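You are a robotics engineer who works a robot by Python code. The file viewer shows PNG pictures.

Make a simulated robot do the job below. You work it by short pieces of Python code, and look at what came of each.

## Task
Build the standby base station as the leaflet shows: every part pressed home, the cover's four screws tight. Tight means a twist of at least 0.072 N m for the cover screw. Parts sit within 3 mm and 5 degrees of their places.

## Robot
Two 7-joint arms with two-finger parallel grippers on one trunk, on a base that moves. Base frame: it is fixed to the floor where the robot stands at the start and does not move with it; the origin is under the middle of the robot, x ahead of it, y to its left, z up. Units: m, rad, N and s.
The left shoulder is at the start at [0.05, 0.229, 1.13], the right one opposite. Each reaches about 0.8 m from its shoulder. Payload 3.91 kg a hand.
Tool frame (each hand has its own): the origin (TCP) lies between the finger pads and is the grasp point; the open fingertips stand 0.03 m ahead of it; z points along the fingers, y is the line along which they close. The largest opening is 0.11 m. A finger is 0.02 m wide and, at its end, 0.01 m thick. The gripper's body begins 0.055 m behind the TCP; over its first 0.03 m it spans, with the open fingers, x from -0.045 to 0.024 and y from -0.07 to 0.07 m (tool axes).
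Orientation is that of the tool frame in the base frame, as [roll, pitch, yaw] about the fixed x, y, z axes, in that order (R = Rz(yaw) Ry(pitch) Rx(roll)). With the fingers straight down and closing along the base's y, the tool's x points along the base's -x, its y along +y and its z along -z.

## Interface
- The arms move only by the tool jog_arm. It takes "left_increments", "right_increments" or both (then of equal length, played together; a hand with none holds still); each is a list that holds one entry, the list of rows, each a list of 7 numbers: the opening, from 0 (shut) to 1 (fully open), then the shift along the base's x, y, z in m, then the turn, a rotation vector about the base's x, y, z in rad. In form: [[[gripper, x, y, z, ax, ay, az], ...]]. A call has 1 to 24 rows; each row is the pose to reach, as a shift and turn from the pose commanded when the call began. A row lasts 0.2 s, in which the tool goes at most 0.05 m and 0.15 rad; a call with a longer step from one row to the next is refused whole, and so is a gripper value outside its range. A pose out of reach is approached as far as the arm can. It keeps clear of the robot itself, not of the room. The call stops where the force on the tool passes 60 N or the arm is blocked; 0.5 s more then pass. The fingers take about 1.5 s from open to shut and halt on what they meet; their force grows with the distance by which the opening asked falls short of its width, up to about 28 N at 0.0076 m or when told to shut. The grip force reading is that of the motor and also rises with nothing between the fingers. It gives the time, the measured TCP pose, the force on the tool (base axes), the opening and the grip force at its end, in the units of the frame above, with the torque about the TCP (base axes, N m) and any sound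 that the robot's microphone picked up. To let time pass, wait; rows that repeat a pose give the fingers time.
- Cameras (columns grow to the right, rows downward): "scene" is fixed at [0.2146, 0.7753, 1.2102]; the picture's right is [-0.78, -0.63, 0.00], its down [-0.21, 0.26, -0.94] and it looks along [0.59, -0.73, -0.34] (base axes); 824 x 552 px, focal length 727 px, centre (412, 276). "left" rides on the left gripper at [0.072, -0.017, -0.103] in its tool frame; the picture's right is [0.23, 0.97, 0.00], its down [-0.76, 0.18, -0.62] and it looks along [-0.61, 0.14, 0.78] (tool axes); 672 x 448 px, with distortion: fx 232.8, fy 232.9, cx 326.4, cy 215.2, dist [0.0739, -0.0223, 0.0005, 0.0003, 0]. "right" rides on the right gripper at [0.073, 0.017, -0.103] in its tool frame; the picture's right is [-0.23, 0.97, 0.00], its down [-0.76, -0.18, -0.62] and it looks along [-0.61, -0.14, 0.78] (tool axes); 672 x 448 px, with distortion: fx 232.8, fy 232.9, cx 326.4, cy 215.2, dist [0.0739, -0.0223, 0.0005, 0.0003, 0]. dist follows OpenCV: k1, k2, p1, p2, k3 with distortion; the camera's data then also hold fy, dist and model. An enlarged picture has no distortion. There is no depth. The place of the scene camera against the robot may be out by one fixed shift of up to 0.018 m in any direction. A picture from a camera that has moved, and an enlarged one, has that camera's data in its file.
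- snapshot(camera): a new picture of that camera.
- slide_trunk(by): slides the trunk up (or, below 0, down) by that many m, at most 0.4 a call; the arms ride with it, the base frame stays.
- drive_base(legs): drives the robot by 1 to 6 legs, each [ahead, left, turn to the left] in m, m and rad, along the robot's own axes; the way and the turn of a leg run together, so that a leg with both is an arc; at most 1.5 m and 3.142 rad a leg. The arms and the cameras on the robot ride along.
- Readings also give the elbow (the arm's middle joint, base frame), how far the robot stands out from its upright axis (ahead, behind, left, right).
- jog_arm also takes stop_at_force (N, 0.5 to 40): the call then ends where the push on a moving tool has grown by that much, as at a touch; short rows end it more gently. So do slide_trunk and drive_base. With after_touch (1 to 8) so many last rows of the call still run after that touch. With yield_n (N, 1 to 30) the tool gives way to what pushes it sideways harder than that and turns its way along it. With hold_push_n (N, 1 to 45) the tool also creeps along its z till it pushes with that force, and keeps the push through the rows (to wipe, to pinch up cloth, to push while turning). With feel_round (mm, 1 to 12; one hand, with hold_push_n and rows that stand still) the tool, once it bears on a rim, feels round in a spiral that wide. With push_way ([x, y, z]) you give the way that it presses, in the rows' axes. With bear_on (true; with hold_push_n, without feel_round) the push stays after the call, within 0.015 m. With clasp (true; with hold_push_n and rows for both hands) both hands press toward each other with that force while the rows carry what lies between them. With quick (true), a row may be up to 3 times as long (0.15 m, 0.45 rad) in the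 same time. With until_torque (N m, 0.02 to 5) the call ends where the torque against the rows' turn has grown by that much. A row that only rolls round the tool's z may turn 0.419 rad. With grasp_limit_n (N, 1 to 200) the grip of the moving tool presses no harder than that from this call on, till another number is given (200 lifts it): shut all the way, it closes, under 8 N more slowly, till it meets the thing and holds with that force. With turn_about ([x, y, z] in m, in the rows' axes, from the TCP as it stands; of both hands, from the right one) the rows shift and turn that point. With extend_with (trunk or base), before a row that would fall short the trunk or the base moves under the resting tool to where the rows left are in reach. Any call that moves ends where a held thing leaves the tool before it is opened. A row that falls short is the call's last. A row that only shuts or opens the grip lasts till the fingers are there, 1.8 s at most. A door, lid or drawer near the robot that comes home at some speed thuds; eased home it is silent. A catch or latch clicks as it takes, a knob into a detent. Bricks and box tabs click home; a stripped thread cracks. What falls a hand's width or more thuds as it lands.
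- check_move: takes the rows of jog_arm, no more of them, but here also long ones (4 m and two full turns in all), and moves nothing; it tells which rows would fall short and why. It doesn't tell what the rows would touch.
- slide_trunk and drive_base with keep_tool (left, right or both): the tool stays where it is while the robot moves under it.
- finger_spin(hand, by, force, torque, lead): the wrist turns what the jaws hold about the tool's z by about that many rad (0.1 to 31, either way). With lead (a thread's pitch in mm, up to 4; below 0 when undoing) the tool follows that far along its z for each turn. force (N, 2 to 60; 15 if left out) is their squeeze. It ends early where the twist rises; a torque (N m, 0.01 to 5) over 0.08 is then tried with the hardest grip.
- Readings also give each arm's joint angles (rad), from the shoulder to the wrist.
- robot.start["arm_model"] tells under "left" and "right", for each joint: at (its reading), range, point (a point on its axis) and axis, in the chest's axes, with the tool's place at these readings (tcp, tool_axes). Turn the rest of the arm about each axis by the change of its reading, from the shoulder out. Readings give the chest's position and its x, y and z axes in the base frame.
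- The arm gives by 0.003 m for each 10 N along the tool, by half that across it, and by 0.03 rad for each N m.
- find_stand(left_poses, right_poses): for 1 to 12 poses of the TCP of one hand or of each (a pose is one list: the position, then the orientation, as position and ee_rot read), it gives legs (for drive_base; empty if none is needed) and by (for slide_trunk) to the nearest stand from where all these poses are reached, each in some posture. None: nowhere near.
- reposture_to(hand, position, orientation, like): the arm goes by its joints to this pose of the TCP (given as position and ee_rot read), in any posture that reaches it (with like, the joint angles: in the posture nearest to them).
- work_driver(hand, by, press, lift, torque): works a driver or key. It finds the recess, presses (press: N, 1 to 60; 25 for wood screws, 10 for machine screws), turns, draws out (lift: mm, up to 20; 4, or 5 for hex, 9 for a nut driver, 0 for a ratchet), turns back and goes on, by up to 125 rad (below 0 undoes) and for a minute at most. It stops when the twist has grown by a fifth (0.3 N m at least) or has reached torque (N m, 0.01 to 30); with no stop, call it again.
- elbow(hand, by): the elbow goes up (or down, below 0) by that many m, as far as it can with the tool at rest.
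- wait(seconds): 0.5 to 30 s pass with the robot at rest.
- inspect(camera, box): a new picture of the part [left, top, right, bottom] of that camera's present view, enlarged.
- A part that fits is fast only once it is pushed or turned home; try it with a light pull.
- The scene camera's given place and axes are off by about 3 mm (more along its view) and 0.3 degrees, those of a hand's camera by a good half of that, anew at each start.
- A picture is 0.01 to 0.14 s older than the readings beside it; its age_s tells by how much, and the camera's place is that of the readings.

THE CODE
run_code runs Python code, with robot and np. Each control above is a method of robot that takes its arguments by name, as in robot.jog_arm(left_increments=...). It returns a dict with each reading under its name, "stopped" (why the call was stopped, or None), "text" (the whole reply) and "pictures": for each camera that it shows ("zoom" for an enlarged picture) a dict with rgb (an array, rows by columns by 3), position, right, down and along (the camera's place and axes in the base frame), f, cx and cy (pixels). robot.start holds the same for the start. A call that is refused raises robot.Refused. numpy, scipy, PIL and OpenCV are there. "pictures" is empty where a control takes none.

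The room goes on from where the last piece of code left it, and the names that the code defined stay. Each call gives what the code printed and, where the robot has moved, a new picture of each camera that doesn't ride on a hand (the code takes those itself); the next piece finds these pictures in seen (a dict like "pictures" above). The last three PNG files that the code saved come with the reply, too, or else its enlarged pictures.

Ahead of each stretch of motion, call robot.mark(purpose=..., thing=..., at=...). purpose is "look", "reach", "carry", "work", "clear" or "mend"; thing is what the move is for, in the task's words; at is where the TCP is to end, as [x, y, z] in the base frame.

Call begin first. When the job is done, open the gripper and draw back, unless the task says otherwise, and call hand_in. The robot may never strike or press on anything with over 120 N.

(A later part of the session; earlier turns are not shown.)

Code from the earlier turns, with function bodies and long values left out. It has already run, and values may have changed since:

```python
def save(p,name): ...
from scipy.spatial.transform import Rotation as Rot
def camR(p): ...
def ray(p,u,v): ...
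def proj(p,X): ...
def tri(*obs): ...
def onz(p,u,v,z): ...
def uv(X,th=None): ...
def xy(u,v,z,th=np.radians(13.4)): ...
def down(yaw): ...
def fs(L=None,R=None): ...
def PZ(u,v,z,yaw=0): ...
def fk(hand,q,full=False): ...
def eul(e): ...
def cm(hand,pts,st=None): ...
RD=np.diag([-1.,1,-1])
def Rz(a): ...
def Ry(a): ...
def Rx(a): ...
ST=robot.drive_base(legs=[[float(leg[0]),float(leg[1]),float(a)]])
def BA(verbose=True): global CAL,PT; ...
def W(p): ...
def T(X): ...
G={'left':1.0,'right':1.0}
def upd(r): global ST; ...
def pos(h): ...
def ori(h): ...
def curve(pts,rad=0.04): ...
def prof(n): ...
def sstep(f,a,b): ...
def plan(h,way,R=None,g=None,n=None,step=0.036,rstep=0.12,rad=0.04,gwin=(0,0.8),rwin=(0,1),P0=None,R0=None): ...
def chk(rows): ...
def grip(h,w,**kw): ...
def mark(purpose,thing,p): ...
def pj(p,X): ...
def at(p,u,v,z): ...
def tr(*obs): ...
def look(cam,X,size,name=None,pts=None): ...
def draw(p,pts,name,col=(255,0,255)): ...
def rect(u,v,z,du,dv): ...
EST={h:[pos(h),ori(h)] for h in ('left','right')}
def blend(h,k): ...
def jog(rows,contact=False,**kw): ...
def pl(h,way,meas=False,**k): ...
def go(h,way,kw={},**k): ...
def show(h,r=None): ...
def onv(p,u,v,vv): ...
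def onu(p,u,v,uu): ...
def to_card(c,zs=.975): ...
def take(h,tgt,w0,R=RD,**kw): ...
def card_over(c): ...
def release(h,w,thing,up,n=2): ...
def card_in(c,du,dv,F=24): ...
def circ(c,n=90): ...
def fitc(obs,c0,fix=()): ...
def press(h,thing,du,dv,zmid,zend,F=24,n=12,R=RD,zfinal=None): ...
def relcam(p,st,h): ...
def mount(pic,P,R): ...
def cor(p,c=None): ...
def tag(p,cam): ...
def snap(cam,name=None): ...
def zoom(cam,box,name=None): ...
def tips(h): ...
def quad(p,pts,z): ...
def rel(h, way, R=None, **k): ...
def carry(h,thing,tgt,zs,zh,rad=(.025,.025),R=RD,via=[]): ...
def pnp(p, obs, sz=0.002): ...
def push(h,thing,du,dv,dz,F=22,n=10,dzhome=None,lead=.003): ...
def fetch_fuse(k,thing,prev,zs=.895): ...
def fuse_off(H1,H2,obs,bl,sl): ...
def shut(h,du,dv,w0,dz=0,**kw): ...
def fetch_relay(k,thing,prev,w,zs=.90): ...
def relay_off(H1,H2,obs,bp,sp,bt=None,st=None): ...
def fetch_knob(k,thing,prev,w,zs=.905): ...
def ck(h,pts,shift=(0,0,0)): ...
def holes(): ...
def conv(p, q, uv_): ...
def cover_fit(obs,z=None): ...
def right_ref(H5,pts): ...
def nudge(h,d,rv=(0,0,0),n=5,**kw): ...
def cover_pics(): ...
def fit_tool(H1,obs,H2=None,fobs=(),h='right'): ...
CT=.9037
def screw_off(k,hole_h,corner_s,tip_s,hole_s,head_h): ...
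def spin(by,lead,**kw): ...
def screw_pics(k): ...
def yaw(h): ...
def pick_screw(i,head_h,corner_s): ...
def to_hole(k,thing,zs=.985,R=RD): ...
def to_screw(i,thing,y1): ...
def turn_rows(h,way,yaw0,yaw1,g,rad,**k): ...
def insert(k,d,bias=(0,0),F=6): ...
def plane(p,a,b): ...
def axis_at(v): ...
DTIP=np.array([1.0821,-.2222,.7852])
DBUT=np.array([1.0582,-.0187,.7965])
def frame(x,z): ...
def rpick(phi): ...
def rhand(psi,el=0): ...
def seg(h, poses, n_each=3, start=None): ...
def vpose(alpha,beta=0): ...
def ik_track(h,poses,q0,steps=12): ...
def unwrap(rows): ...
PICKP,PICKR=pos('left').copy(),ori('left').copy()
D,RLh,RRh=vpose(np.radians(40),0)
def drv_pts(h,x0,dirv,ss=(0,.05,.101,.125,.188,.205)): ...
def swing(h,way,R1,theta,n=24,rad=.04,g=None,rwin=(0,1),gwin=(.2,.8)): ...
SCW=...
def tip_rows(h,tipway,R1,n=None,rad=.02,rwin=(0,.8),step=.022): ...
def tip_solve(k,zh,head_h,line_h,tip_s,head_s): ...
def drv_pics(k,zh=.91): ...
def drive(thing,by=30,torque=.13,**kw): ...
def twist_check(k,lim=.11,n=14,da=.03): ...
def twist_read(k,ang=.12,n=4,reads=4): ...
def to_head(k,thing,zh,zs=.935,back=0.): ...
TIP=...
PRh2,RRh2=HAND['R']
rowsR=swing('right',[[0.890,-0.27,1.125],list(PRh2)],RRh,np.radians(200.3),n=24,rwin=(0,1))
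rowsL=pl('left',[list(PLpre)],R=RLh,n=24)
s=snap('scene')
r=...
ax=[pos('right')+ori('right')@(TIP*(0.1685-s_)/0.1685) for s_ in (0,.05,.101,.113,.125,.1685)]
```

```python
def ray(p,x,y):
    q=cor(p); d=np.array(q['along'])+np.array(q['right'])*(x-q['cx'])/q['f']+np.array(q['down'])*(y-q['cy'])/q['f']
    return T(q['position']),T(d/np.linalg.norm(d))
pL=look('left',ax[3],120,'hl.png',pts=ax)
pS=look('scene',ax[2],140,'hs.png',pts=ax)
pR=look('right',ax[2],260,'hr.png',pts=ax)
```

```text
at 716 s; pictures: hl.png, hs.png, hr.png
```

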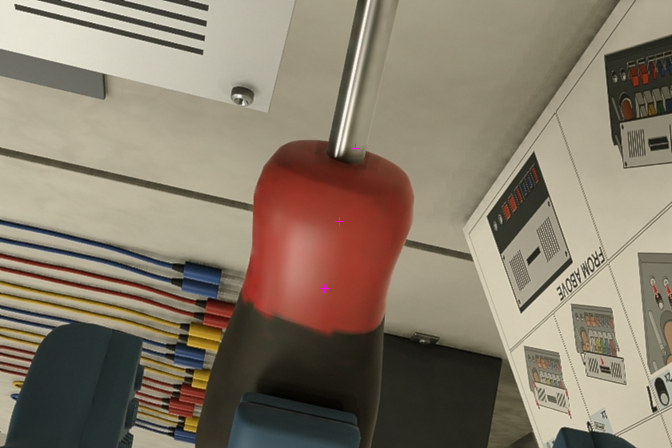

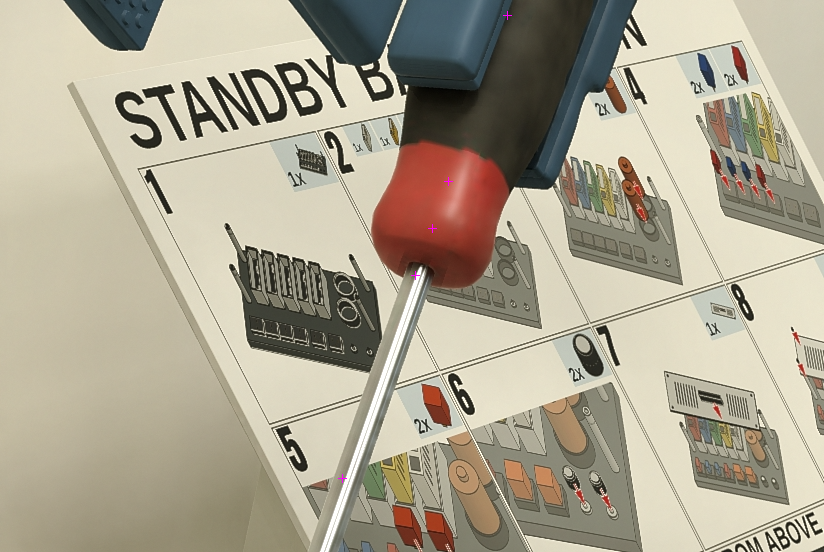

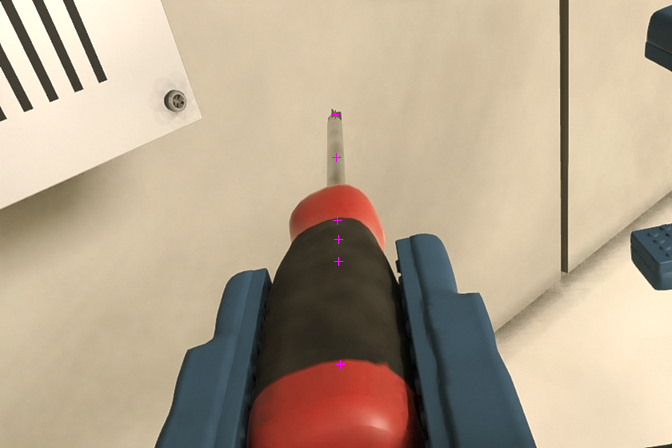

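```python
PL2=np.array([0.8990,-0.0819,1.0718])
mark('reach','screwdriver',list(PL2))
r=go('left',[list(PL2)],R=RLh,n=7)
print(r['left_force'],r['right_force'])
print(ori('left').T@(ax[3]-pos('left')))
pL=look('left',ax[3],260,'hl.png',pts=ax+[pos('left')+ori('left')@np.array([0,0,.025])])
```

```text
left t 718.1 p [ 0.8994 -0.0814  1.0714] rot [-39.24 -38.83 -83.96] F [-0.3 -0.2  0.5] M [-0.012 -0.007 -0.01 ] w 0.046 gf 0.1 stop None
[-0.2, -0.3, 0.5] [0.1, 0.0, -0.6]
[-0.0019  0.0011  0.0244]
at 718 s; pictures: scene, hl.png
```

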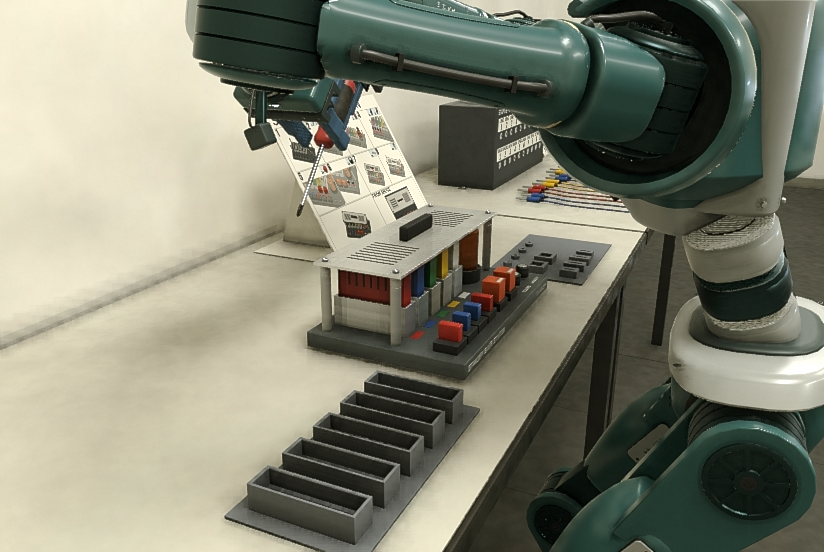

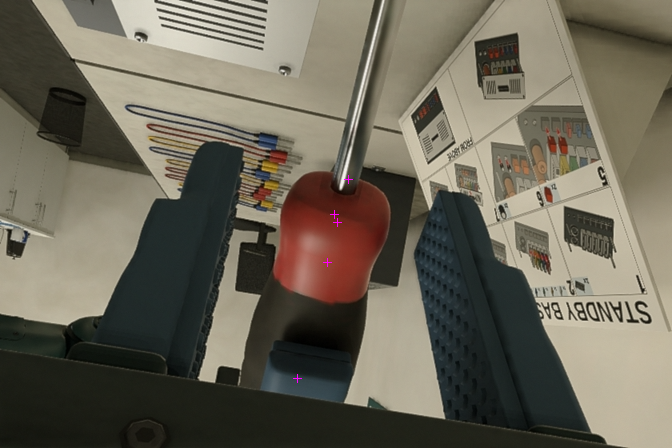

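```python
r=jog({'left':[[0.0,0,0,0,0,0,0]]},contact=True)
print(r['left_force'],r['right_force'],r['left_gripper_width'],r['left_grasp_force'])
pL=look('left',ax[3],260,'hl.png',pts=ax)
pR=look('right',ax[2],260,'hr.png',pts=ax)
```

```text
left t 718.8 p [ 0.8997 -0.0814  1.0714] rot [-39.15 -38.91 -83.91] F [1.3 0.1 0.4] M [ 0.044 -0.031  0.04 ] w 0.0263 gf 27.7 stop None
[1.2, 0.4, 0.4] [-1.7, 0.1, -0.3] 0.0263 27.7
at 719 s; pictures: scene, hl.png, hr.png
```

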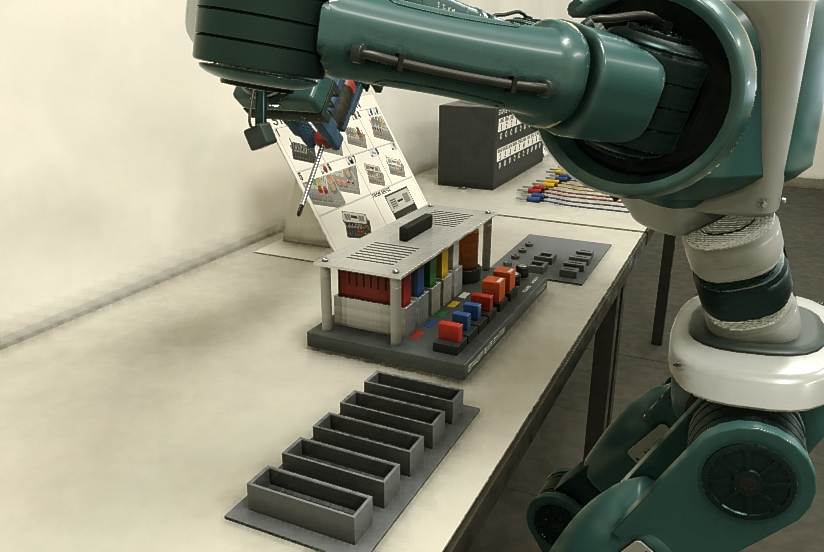

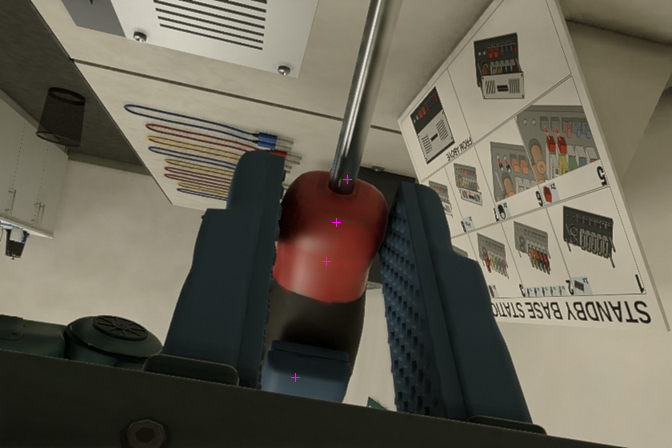

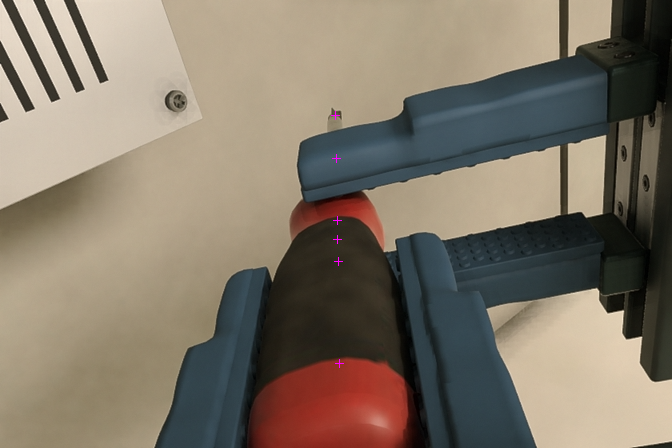

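```python
RC=np.array([0.84,-0.38,1.15])
mark('clear','screwdriver',list(RC))
r=jog({'right':[[0.052/0.11,0,0,0,0,0,0]]},contact=True)
print(r['left_force'],r['left_gripper_width'],r['left_grasp_force'])
pL=look('left',ax[3],260,'hl.png',pts=ax)
pr=pos('right'); dz=-ori('right')[:,2]
rows={'right':pl('right',[list(pr+0.10*dz),list(RC)],R=RD,g=0.8,n=16,rwin=(0.45,1),gwin=(0.45,1),rad=0.025)}
P0,R0=EST['right']
for rr in rows['right']:
    P=P0+T(rr[1:4]); R=Rot.from_rotvec(T(rr[4:7])).as_matrix()@R0
    print(round(rr[0],2),np.round(P,3),np.round(ori('right').T@(P-pr),3),round(np.linalg.norm(rr[4:]),2))
print(chk(rows))
```

```text
right t 719.6 p [ 0.9    -0.1366  1.0998] rot [40.14 -0.27 -0.23] F [0.7 0.  0.1] M [-0.022 -0.005  0.   ] w 0.0523 gf 0.1 stop None
[0.0, -0.3, -0.3] 0.0263 27.8
0.47 [ 0.901 -0.14   1.104] [-0.001  0.    -0.006] 0.0
0.47 [ 0.9   -0.148  1.113] [-0.     0.    -0.017] 0.0
0.47 [ 0.9   -0.159  1.126] [-0.     0.    -0.034] 0.0
0.47 [ 0.9   -0.173  1.143] [-0.     0.    -0.056] 0.0
0.47 [ 0.9   -0.187  1.159] [-0.    -0.    -0.078] 0.0
0.47 [ 0.897 -0.204  1.171] [ 0.002 -0.006 -0.098] 0.0
0.47 [ 0.891 -0.225  1.173] [ 0.008 -0.021 -0.113] 0.0
0.5 [ 0.885 -0.246  1.17 ] [ 0.015 -0.038 -0.124] 0.06
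0.55 [ 0.878 -0.266  1.167] [ 0.021 -0.056 -0.135] 0.16
0.59 [ 0.871 -0.286  1.164] [ 0.028 -0.073 -0.146] 0.26
0.64 [ 0.864 -0.307  1.161] [ 0.035 -0.091 -0.157] 0.36
0.68 [ 0.857 -0.327  1.158] [ 0.041 -0.109 -0.167] 0.45
0.73 [ 0.851 -0.348  1.155] [ 0.048 -0.126 -0.178] 0.55
0.76 [ 0.845 -0.364  1.152] [ 0.053 -0.14  -0.187] 0.62
0.79 [ 0.842 -0.374  1.151] [ 0.057 -0.149 -0.193] 0.68
0.8 [ 0.84 -0.38  1.15] [ 0.059 -0.154 -0.196] 0.7
every row is in reach
at 720 s; pictures: scene, hl.png
```

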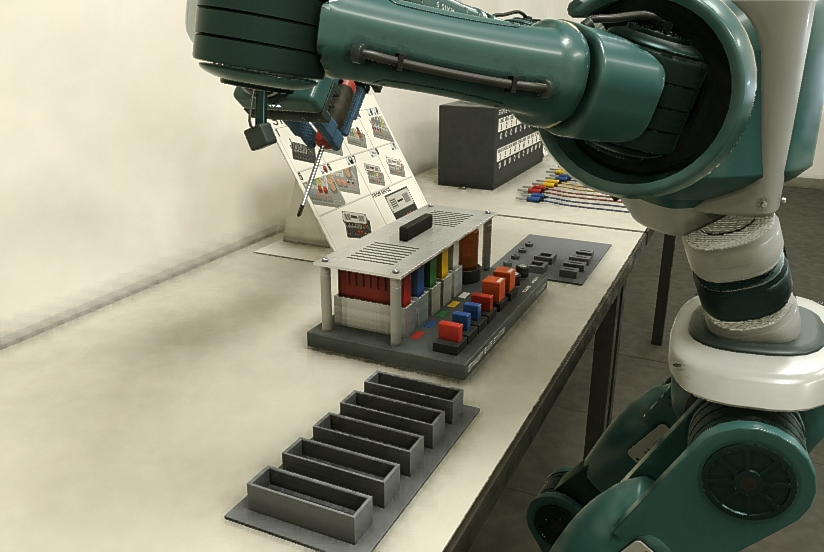

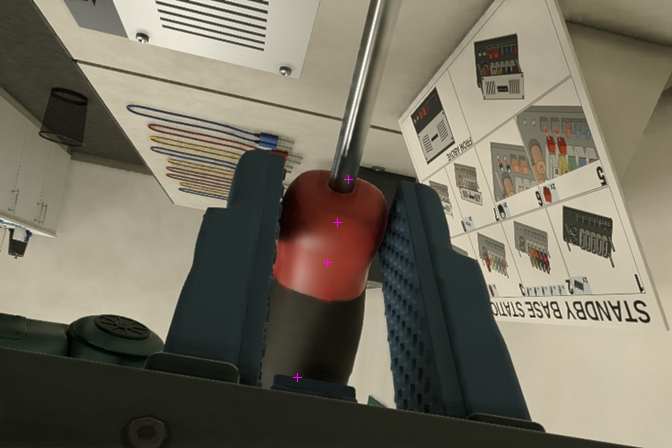

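```python
RC=np.array([0.74,-0.37,1.12])
mark('clear','screwdriver',list(RC))
rows={'right':pl('right',[list(pr+0.105*dz),list(RC)],R=RD,g=1.0,n=16,rwin=(0.4,1),gwin=(0.4,1),rad=0.025)}
t=chk(rows); print(t)
assert 'every row' in t
r=jog(rows)
print(r['left_force'],r['left_gripper_width'])
PRE=PICKP+np.array([-.004,0,.05])
rowsL=swing('left',[[.985,-.08,1.06],[1.045,-0.103,0.95],list(PRE)],PICKR,np.radians(-173),n=24,rwin=(0,0.92))
P0,R0=EST['left']
for rr in rowsL:
    P=P0+T(rr[1:4]); R=Rot.from_rotvec(T(rr[4:7])).as_matrix()@R0
    print(np.round(P,3),'tip',np.round(P+R@np.array([.115,0,.025]),3),'butt',np.round(P+R@np.array([-.09,0,.025]),3),'cam',np.round(P+R@np.array([.072,-.017,-.103]),3))
print(chk({'left':rowsL}))
print(SCW)
```

```text
every row is in reach
right t 723.3 p [ 0.7384 -0.3687  1.1214] rot [-0.03 -0.    0.27] F [0.4 0.  0.2] M [-0.029  0.007 -0.01 ] w 0.1082 gf 0.0 stop None
[0.0, 0.3, -1.3] 0.0263
max turn 0.14408283378957593 max rv step 0.16058658101579293
[ 0.903 -0.082  1.071] tip [ 0.91  -0.024  0.969] butt [ 0.892 -0.16   1.121] cam [0.903 0.044 1.087]
[ 0.909 -0.081  1.07 ] tip [ 0.925 -0.021  0.971] butt [ 0.887 -0.159  1.117] cam [0.927 0.042 1.091]
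[ 0.917 -0.081  1.069] tip [ 0.943 -0.02   0.972] butt [ 0.884 -0.157  1.113] cam [0.952 0.038 1.094]
[ 0.928 -0.081  1.068] tip [ 0.963 -0.021  0.973] butt [ 0.884 -0.153  1.109] cam [0.979 0.031 1.097]
[ 0.941 -0.081  1.066] tip [ 0.986 -0.023  0.974] butt [ 0.887 -0.147  1.104] cam [1.006 0.022 1.1  ]
[ 0.956 -0.081  1.063] tip [ 1.011 -0.028  0.974] butt [ 0.892 -0.14   1.098] cam [1.034 0.011 1.102]
[ 0.97  -0.081  1.058] tip [ 1.034 -0.034  0.972] butt [ 0.898 -0.132  1.09 ] cam [ 1.059 -0.002  1.102]
[ 0.983 -0.082  1.051] tip [ 1.055 -0.043  0.967] butt [ 0.903 -0.123  1.079] cam [ 1.08  -0.017  1.098]
[ 0.993 -0.084  1.04 ] tip [ 1.074 -0.054  0.96 ] butt [ 0.908 -0.114  1.065] cam [ 1.098 -0.034  1.092]
[ 1.002 -0.087  1.028] tip [ 1.089 -0.067  0.951] butt [ 0.913 -0.104  1.05 ] cam [ 1.11  -0.052  1.085]
[ 1.009 -0.089  1.016] tip [ 1.1   -0.081  0.942] butt [ 0.918 -0.095  1.034] cam [ 1.119 -0.07   1.076]
[ 1.016 -0.092  1.003] tip [ 1.11  -0.096  0.932] butt [ 0.924 -0.085  1.017] cam [ 1.125 -0.088  1.067]
[ 1.023 -0.095  0.99 ] tip [ 1.118 -0.112  0.923] butt [ 0.933 -0.075  1.001] cam [ 1.129 -0.106  1.058]
[ 1.03  -0.097  0.977] tip [ 1.124 -0.129  0.913] butt [ 0.943 -0.065  0.985] cam [ 1.131 -0.123  1.049]
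[ 1.036 -0.1    0.963] tip [ 1.128 -0.145  0.904] butt [ 0.954 -0.055  0.968] cam [ 1.13  -0.138  1.04 ]
[ 1.042 -0.102  0.95 ] tip [ 1.128 -0.16   0.894] butt [ 0.967 -0.047  0.951] cam [ 1.127 -0.151  1.03 ]
[ 1.047 -0.104  0.936] tip [ 1.125 -0.175  0.884] butt [ 0.98  -0.039  0.933] cam [ 1.122 -0.163  1.019]
[ 1.051 -0.106  0.921] tip [ 1.12  -0.188  0.873] butt [ 0.994 -0.032  0.915] cam [ 1.115 -0.172  1.008]
[ 1.054 -0.107  0.907] tip [ 1.112 -0.199  0.863] butt [ 1.008 -0.026  0.897] cam [ 1.106 -0.179  0.997]
[ 1.057 -0.108  0.894] tip [ 1.102 -0.209  0.854] butt [ 1.023 -0.022  0.881] cam [ 1.097 -0.184  0.987]
[ 1.059 -0.109  0.883] tip [ 1.091 -0.217  0.847] butt [ 1.037 -0.02   0.867] cam [ 1.087 -0.187  0.98 ]
[ 1.061 -0.11   0.875] tip [ 1.078 -0.222  0.843] butt [ 1.052 -0.019  0.855] cam [ 1.076 -0.187  0.974]
[ 1.062 -0.111  0.869] tip [ 1.078 -0.223  0.838] butt [ 1.054 -0.02   0.849] cam [ 1.077 -0.187  0.969]
[ 1.063 -0.111  0.865] tip [ 1.078 -0.223  0.834] butt [ 1.055 -0.02   0.846] cam [ 1.077 -0.188  0.965]
left hand would fall short: row 10, 11, 12, 13, 14, 15, 16, 17 (row 10: joint 3, 6 at its end (1 is at the shoulder); short by 0.016 m and 0.14 rad; another posture of the arm reaches the last pose; with extend_with the robot looks for a place from which the rows are in reach)
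{'FL': array([ 0.8836, -0.0661]), 'NL': array([ 0.7795, -0.0659]), 'NR': array([ 0.7787, -0.4013]), 'FR': array([ 0.8828, -0.4014])}
at 723 s; pictures: scene
```

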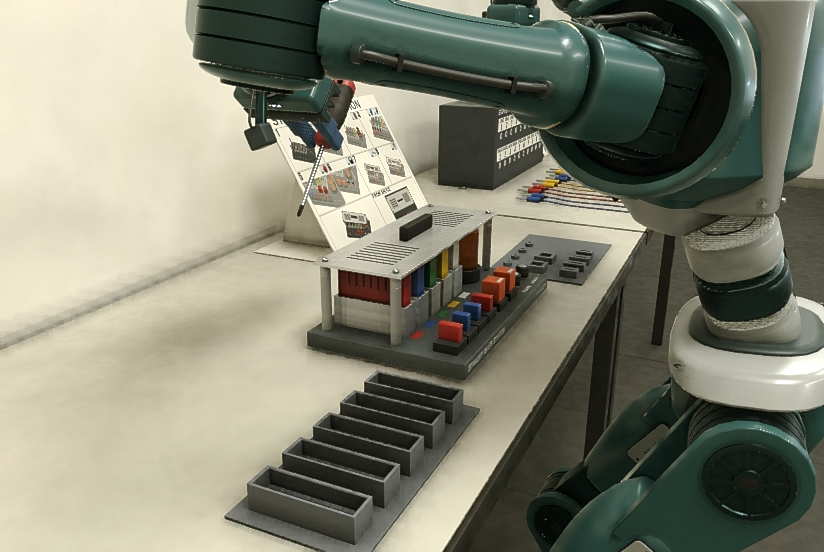

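```python
def swing2(way,R1,theta,n=24,rwin=(0,1),twin=(0,1),rad=.04,h='left'):
    P0,R0=EST[h]; c,s_=curve([P0]+list(way),rad); lg=Rot.from_matrix(R0.T@Rz(-theta)@R1).as_rotvec(); rows=[]
    for i,f in enumerate(prof(n)):
        pp=np.array([np.interp(f*s_[-1],s_,c[:,k]) for k in range(3)]); a=sstep((i+1)/n,*rwin); b=sstep((i+1)/n,*twin)
        R=Rz(theta*a)@R0@Rot.from_rotvec(lg*b).as_matrix()
        rows.append([float(G[h])]+[float(x) for x in W(pp-P0)]+[float(x) for x in W(Rot.from_matrix(R@R0.T).as_rotvec())])
    rows=unwrap(rows)
    Rs=[np.eye(3)]+[Rot.from_rotvec(r_[4:]).as_matrix() for r_ in rows]
    return rows,max(Rot.from_matrix(b@a.T).magnitude() for a,b in zip(Rs,Rs[1:]))
print(ST['left_joint angles'],ST['chest position'])
th=np.radians(-173)
opts={'rev':([[.98,-.08,1.05],[1.0375,-0.1008,0.964]],(0,1),(0,1)),
 'pre':([[.985,-.08,1.06],[1.045,-0.103,0.95],list(PRE)],(0,1),(0,1)),
 'pre_t.7':([[.985,-.08,1.06],[1.045,-0.103,0.95],list(PRE)],(0,1),(0,.7)),
 'low':([[.97,-.08,1.03],[1.03,-0.10,0.93],list(PRE)],(0,1),(0,.8)),
 'low2':([[.96,-.06,1.03],[1.01,-0.08,0.94],list(PRE)],(0,.95),(0,.95)),
}
RS={}
for k,(way,rw,tw) in opts.items():
    rows,m=swing2(way,PICKR,th,rwin=rw,twin=tw); RS[k]=rows
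    print(k,round(m,3),chk({'left':rows})[:200])
```

```text
[1.854, 0.871, -1.785, 1.796, -0.738, 0.901, 2.22] [0.4686, -0.0597, 1.1451]
rev 0.133 every row is in reach
pre 0.133 left hand would fall short: row 10, 11, 12, 13, 14, 15, 16, 17, 18, 19, 20, 21 (row 10: joint 6 at its end (1 is at the shoulder); short by 0.014 m and 0.122 rad; another posture of the arm reaches th
pre_t.7 0.138 every row is in reach
low 0.136 every row is in reach
low2 0.14 every row is in reach
at 723 s; pictures: scene
```

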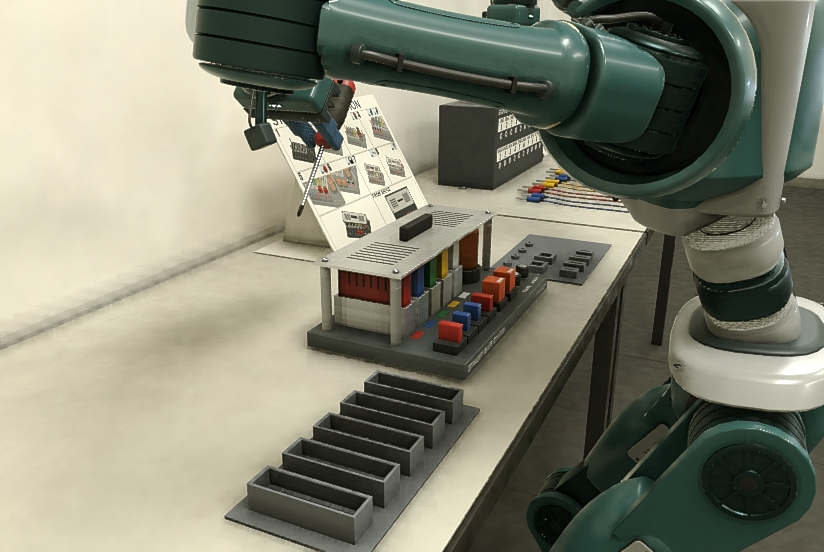

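```python
rows=RS['pre_t.7']; P0,R0=EST['left']; ok=True
for rr in rows:
    P=P0+T(rr[1:4]); R=Rot.from_rotvec(T(rr[4:7])).as_matrix()@R0
    tip=P+R@np.array([.115,0,.025]); but=P+R@np.array([-.09,0,.025])
    print(np.round(P,3),'tip',np.round(tip,3),'butt',np.round(but,3))
    for X in (tip,but):
        if X[0]<0.935 and X[2]<0.95: ok=False
        if X[2]<0.82 or X[0]>1.16: ok=False
assert ok
mark('carry','screwdriver',list(PICKP))
r=jog({'left':rows})
print(r['stopped'],r['left_joint angles'],r['left_gripper_width'])
print(pos('left'),PRE,Rot.from_matrix(ori('left')@PICKR.T).as_rotvec())
dp=drv_pts('left',[.115,0,.025],[-1,0,0]); print(np.round(dp,4))
pS=look('scene',dp[2],200,'hs.png',pts=dp+[DTIP,DBUT])
pL=look('left',dp[1],400,'hl.png',pts=dp+[DTIP,DBUT])
```

```text
[ 0.903 -0.082  1.071] tip [ 0.91  -0.022  0.97 ] butt [ 0.893 -0.16   1.12 ]
[ 0.909 -0.081  1.07 ] tip [ 0.924 -0.019  0.972] butt [ 0.888 -0.161  1.116]
[ 0.917 -0.081  1.069] tip [ 0.942 -0.016  0.974] butt [ 0.886 -0.159  1.11 ]
[ 0.928 -0.081  1.068] tip [ 0.962 -0.016  0.976] butt [ 0.886 -0.156  1.105]
[ 0.941 -0.081  1.066] tip [ 0.986 -0.017  0.978] butt [ 0.89  -0.151  1.099]
[ 0.956 -0.081  1.063] tip [ 1.011 -0.019  0.979] butt [ 0.895 -0.145  1.092]
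[ 0.97  -0.081  1.058] tip [ 1.035 -0.025  0.978] butt [ 0.9   -0.138  1.082]
[ 0.983 -0.082  1.051] tip [ 1.058 -0.032  0.975] butt [ 0.905 -0.131  1.07 ]
[ 0.993 -0.084  1.04 ] tip [ 1.077 -0.042  0.969] butt [ 0.91  -0.123  1.056]
[ 1.002 -0.087  1.028] tip [ 1.094 -0.055  0.962] butt [ 0.913 -0.114  1.039]
[ 1.009 -0.089  1.016] tip [ 1.107 -0.068  0.954] butt [ 0.917 -0.105  1.022]
[ 1.016 -0.092  1.003] tip [ 1.119 -0.083  0.946] butt [ 0.923 -0.096  1.004]
[ 1.023 -0.095  0.99 ] tip [ 1.129 -0.099  0.938] butt [ 0.93  -0.087  0.987]
[ 1.03  -0.097  0.977] tip [ 1.137 -0.116  0.93 ] butt [ 0.939 -0.077  0.969]
[ 1.036 -0.1    0.963] tip [ 1.142 -0.132  0.922] butt [ 0.949 -0.068  0.952]
[ 1.042 -0.102  0.95 ] tip [ 1.144 -0.148  0.914] butt [ 0.96  -0.06   0.933]
[ 1.047 -0.104  0.936] tip [ 1.143 -0.163  0.904] butt [ 0.972 -0.052  0.916]
[ 1.051 -0.106  0.921] tip [ 1.139 -0.177  0.89 ] butt [ 0.983 -0.045  0.901]
[ 1.054 -0.107  0.907] tip [ 1.133 -0.189  0.875] butt [ 0.994 -0.038  0.887]
[ 1.057 -0.108  0.894] tip [ 1.125 -0.199  0.862] butt [ 1.006 -0.032  0.874]
[ 1.059 -0.109  0.883] tip [ 1.115 -0.208  0.852] butt [ 1.018 -0.028  0.863]
[ 1.061 -0.11   0.875] tip [ 1.104 -0.215  0.843] butt [ 1.03  -0.024  0.855]
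[ 1.062 -0.111  0.869] tip [ 1.092 -0.22   0.838] butt [ 1.043 -0.022  0.849]
[ 1.063 -0.111  0.865] tip [ 1.078 -0.223  0.834] butt [ 1.055 -0.02   0.846]
left t 728.5 p [ 1.0626 -0.1124  0.866 ] rot [-2.04 -7.24 96.37] F [ 0.3 -0.2  0.3] M [-0.005  0.022 -0.01 ] w 0.0263 gf 27.8 stop None
None [1.524, -0.023, -1.927, 0.651, -1.424, 1.281, -0.784] 0.0263
[ 1.0626 -0.1124  0.866 ] [ 1.0626 -0.1111  0.8654] [-0.0052  0.0014  0.0011]
[[ 1.0783 -0.2249  0.8353]
 [ 1.0725 -0.1753  0.8379]
 [ 1.0666 -0.1247  0.8405]
 [ 1.0639 -0.1009  0.8417]
 [ 1.0566 -0.0384  0.8449]
 [ 1.0546 -0.0216  0.8458]]
at 729 s; pictures: scene, hs.png, hl.png
```

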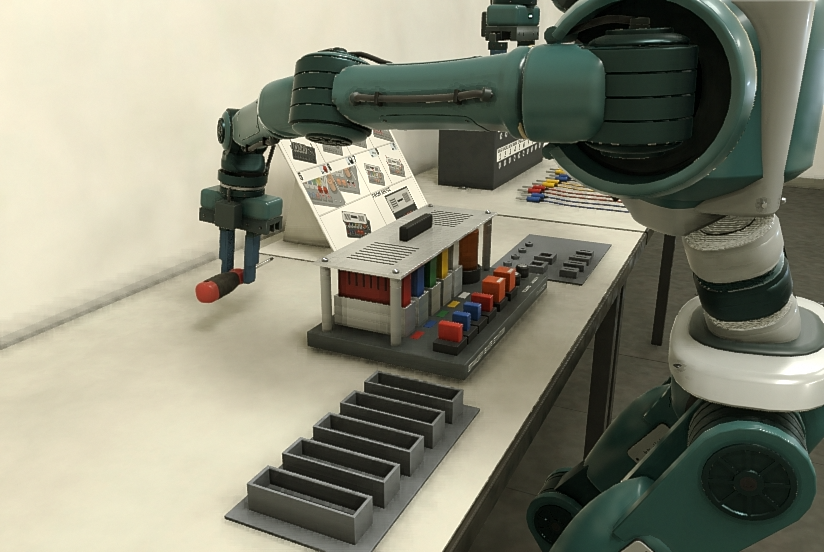

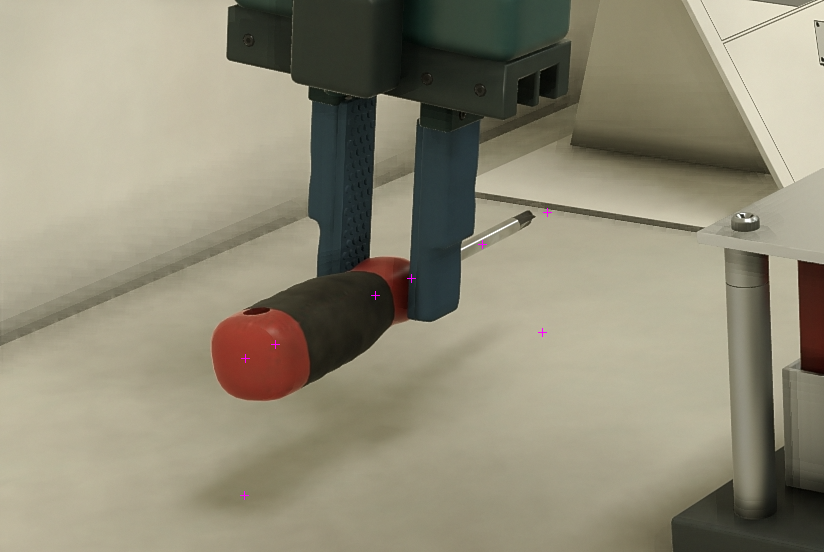

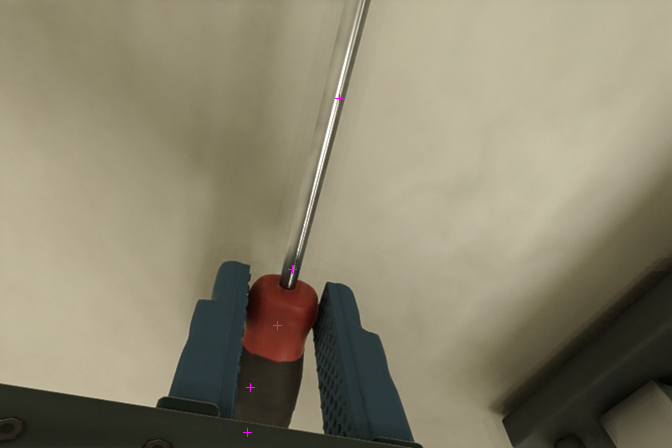

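```python
r=go('left',[list(PICKP+[0,0,-0.003])],R=PICKR,n=12,kw=dict(stop_at_force=3))
print(r['stopped'],pos('left'),PICKP,r['left_force'],r['left_ft_torque'])
dp=drv_pts('left',[.115,0,.025],[-1,0,0]); print(np.round(dp,4))
pS=look('scene',dp[2],200,'hs.png',pts=[DTIP,DBUT])
```

```text
left t 731.6 p [ 1.0666 -0.1099  0.8167] rot [-1.84 -7.32 96.42] F [-0.6  0.2  0.7] M [0.032 0.003 0.02 ] w 0.0263 gf 27.8 stop stopped in row 12 (left hand): the force on the tool changed by as much as was asked; the commanded pose now lies on the row's line, as far along as the tool got
    stopped in row 12 (left hand): the force on the tool changed by as much as was asked; the commanded pose now lies on the row's line, as far along as the tool got
stopped in row 12 (left hand): the force on the tool changed by as much as was asked; the commanded pose now lies on the row's line, as far along as the tool got [ 1.0666 -0.1099  0.8167] [ 1.0666 -0.1111  0.8154] [-0.6, 0.1, 0.7] [0.03, 0.01, 0.02]
[[ 1.0824 -0.2223  0.7857]
 [ 1.0766 -0.1727  0.7884]
 [ 1.0706 -0.1221  0.7911]
 [ 1.0678 -0.0983  0.7924]
 [ 1.0605 -0.0358  0.7958]
 [ 1.0585 -0.019   0.7967]]
at 732 s; pictures: scene, hs.png
```

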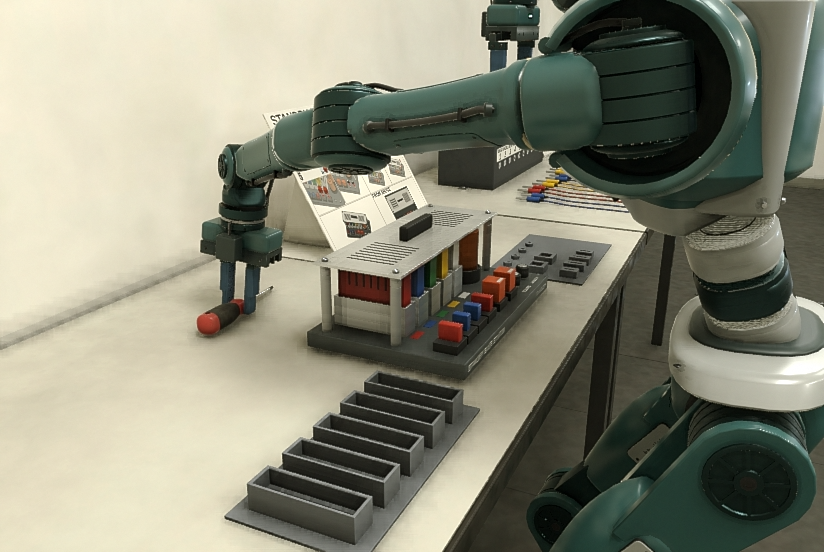

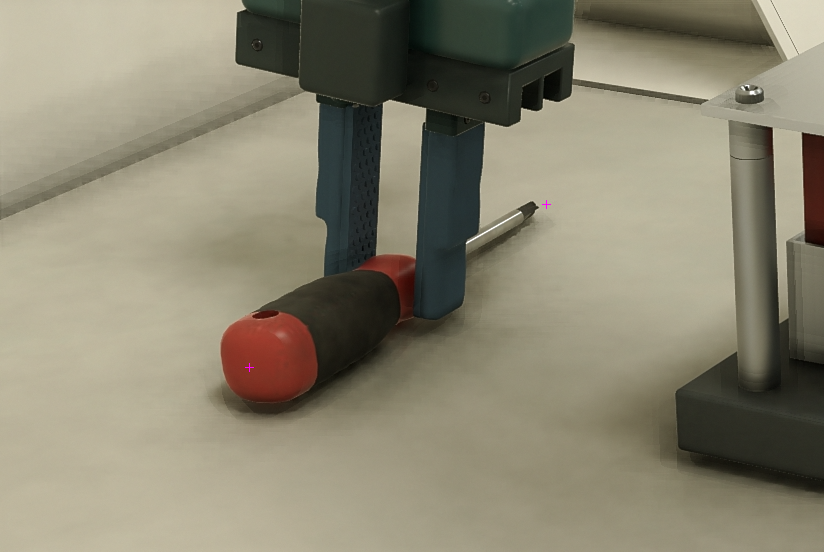

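```python
LC=np.array([0.90,0.08,1.05])
mark('clear','screwdriver',list(LC))
r=jog({'left':[[0.044/0.11,0,0,0,0,0,0]]},contact=True)
p=pos('left')
rows={'left':pl('left',[list(p+[-0.006,0.006,0.075]),[1.02,-0.05,0.99],list(LC)],R=PICKR,g=1.0,n=16,gwin=(0.3,0.9),rad=0.03)}
t=chk(rows); print(t)
if 'every row' in t:
    r=jog(rows)
    pS=look('scene',(np.array(DTIP)+DBUT)/2,200,'hs.png',pts=[DTIP,DBUT])
```

```text
left t 732.1 p [ 1.0665 -0.1099  0.8166] rot [-1.84 -7.32 96.42] F [0.1 0.1 0.3] M [0. 0. 0.] w 0.0434 gf 0.1 stop None
every row is in reach
left t 735.7 p [0.8983 0.0789 1.0498] rot [-2.01 -7.87 96.14] F [-0.8  0.2  0.5] M [-0.005 -0.019  0.02 ] w 0.1079 gf 0.0 stop None
at 736 s; pictures: scene, hs.png
```

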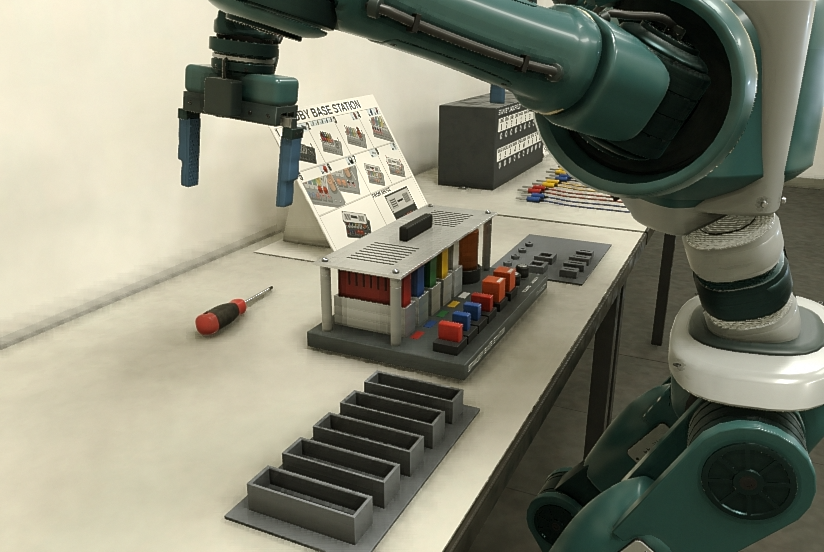

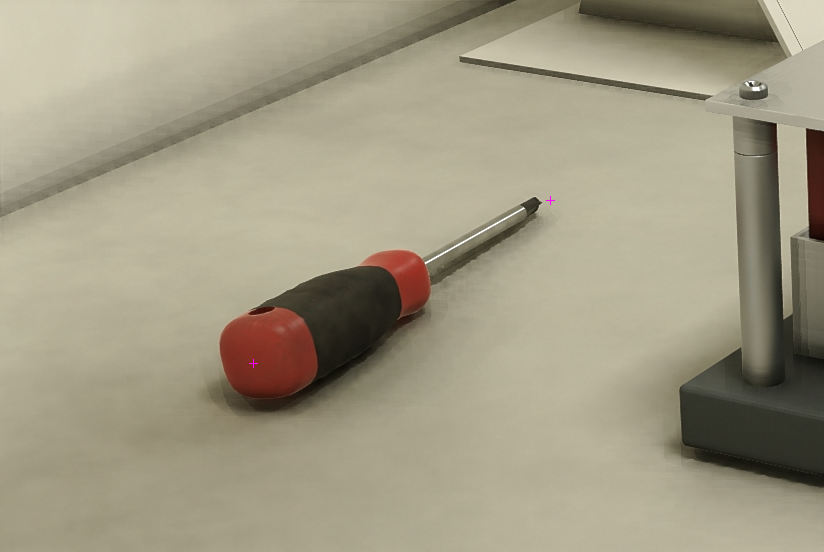

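```python
from PIL import Image
a=zoom('scene',[295,190,565,385],'f1.png')
b=look('right',[0.80,-0.25,0.85],460,'f2.png')
s0=np.asarray(robot.start['pictures']['scene']['rgb']).astype(np.uint8); s1=np.asarray(snap('scene')['rgb']).astype(np.uint8)
Image.fromarray(np.vstack([s0,s1])).save('f3.png')
```

```text
at 736 s; pictures: f1.png, f2.png, f3.png
```

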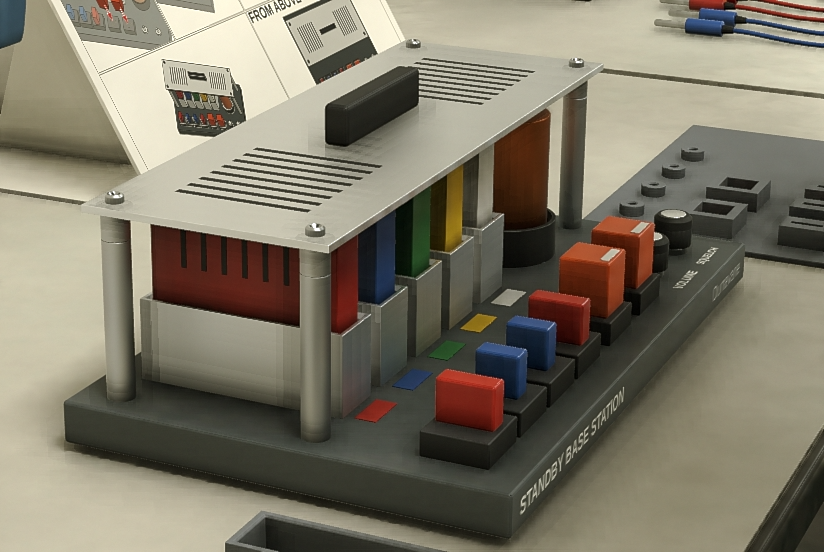

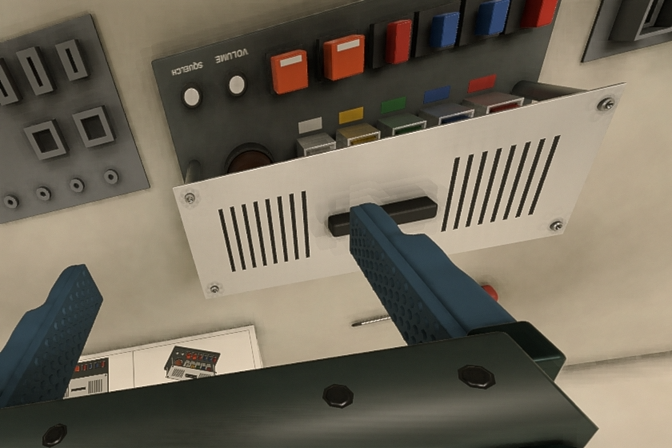

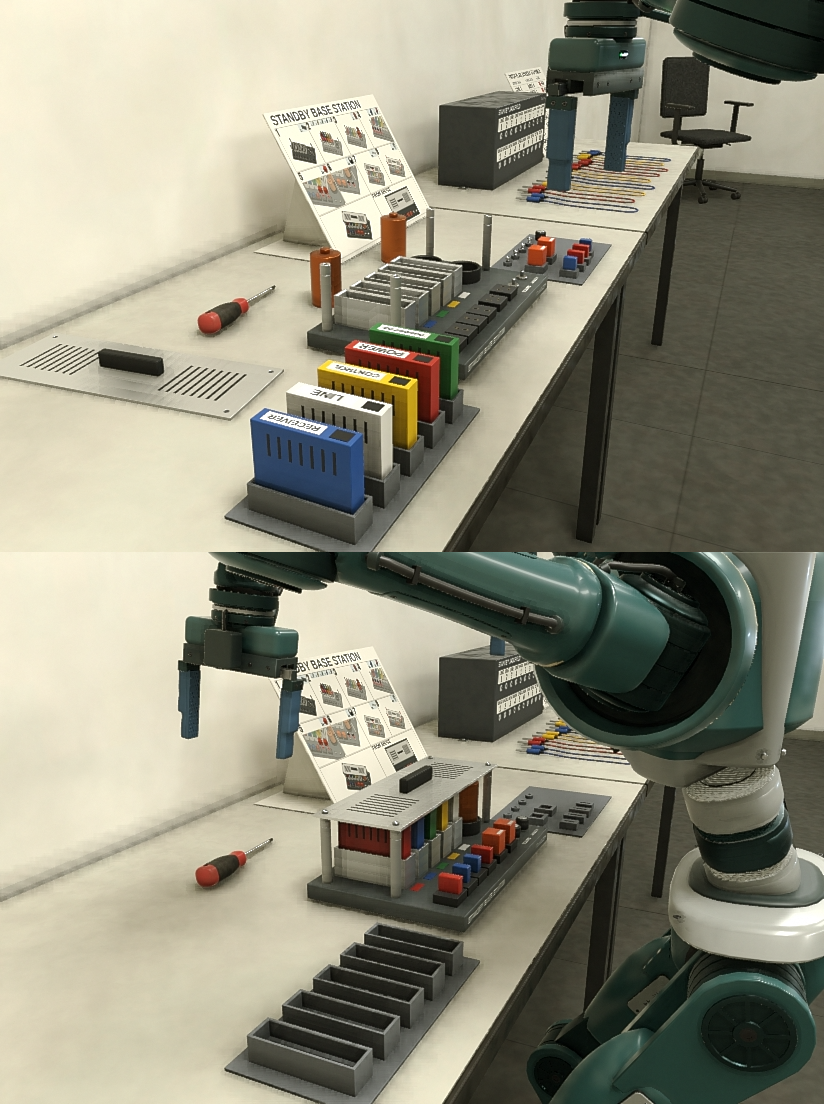

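```python
ims=[]
for k in ['FL','NL','NR','FR']:
    p=look('scene',[SCW[k][0],SCW[k][1],CT],50)
    ims.append(np.asarray(Image.fromarray(np.asarray(p['rgb']).astype(np.uint8)).resize((412,276))))
Image.fromarray(np.vstack([np.hstack(ims[:2]),np.hstack(ims[2:])])).save('g1.png')
zoom('scene',[300,135,435,245],'g2.png')
look('left',[0.83,-0.2,0.88],360,'g3.png')
print(ST['left_gripper_width'],ST['right_gripper_width'],pos('left'),pos('right'))
```

```text
0.1079 0.1082 [0.8983 0.0789 1.0498] [ 0.7385 -0.3688  1.1213]
at 736 s; pictures: g1.png, g2.png, g3.png
```

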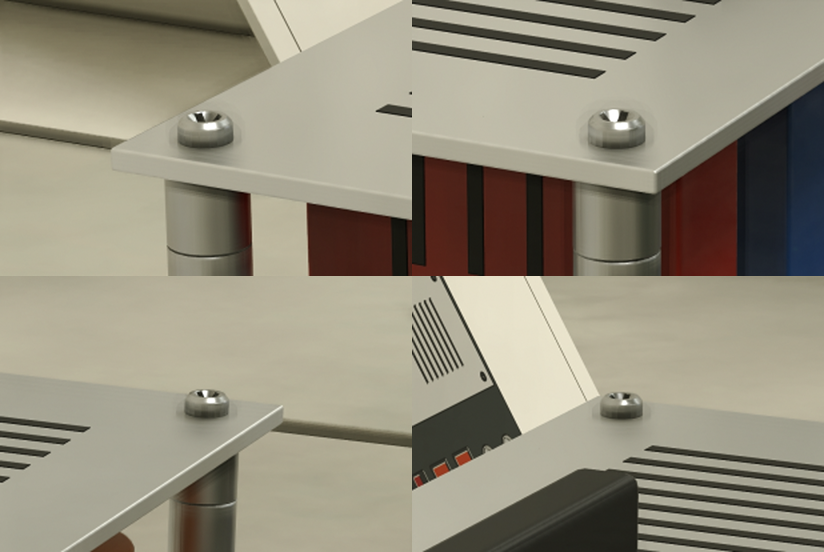

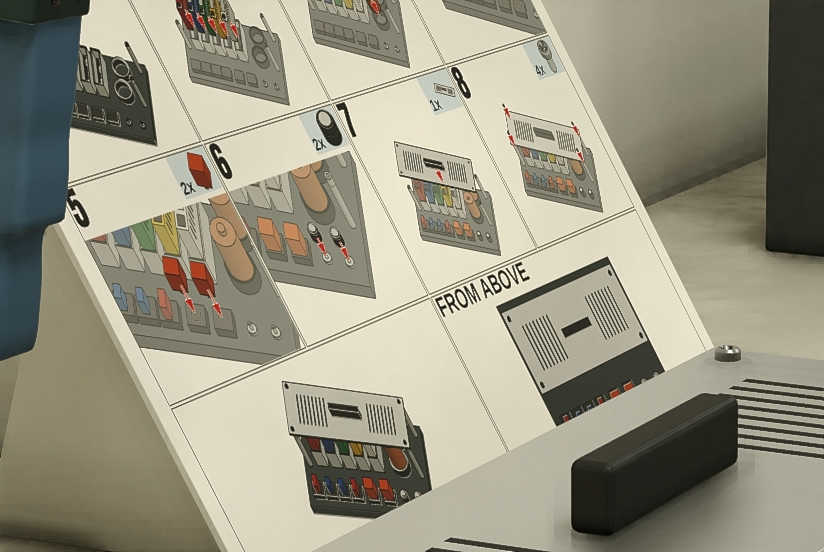

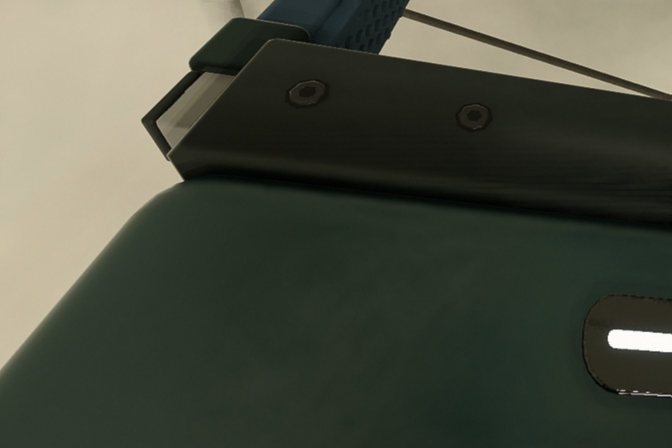

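Request:
hand_in()

```text
Handed in.
```

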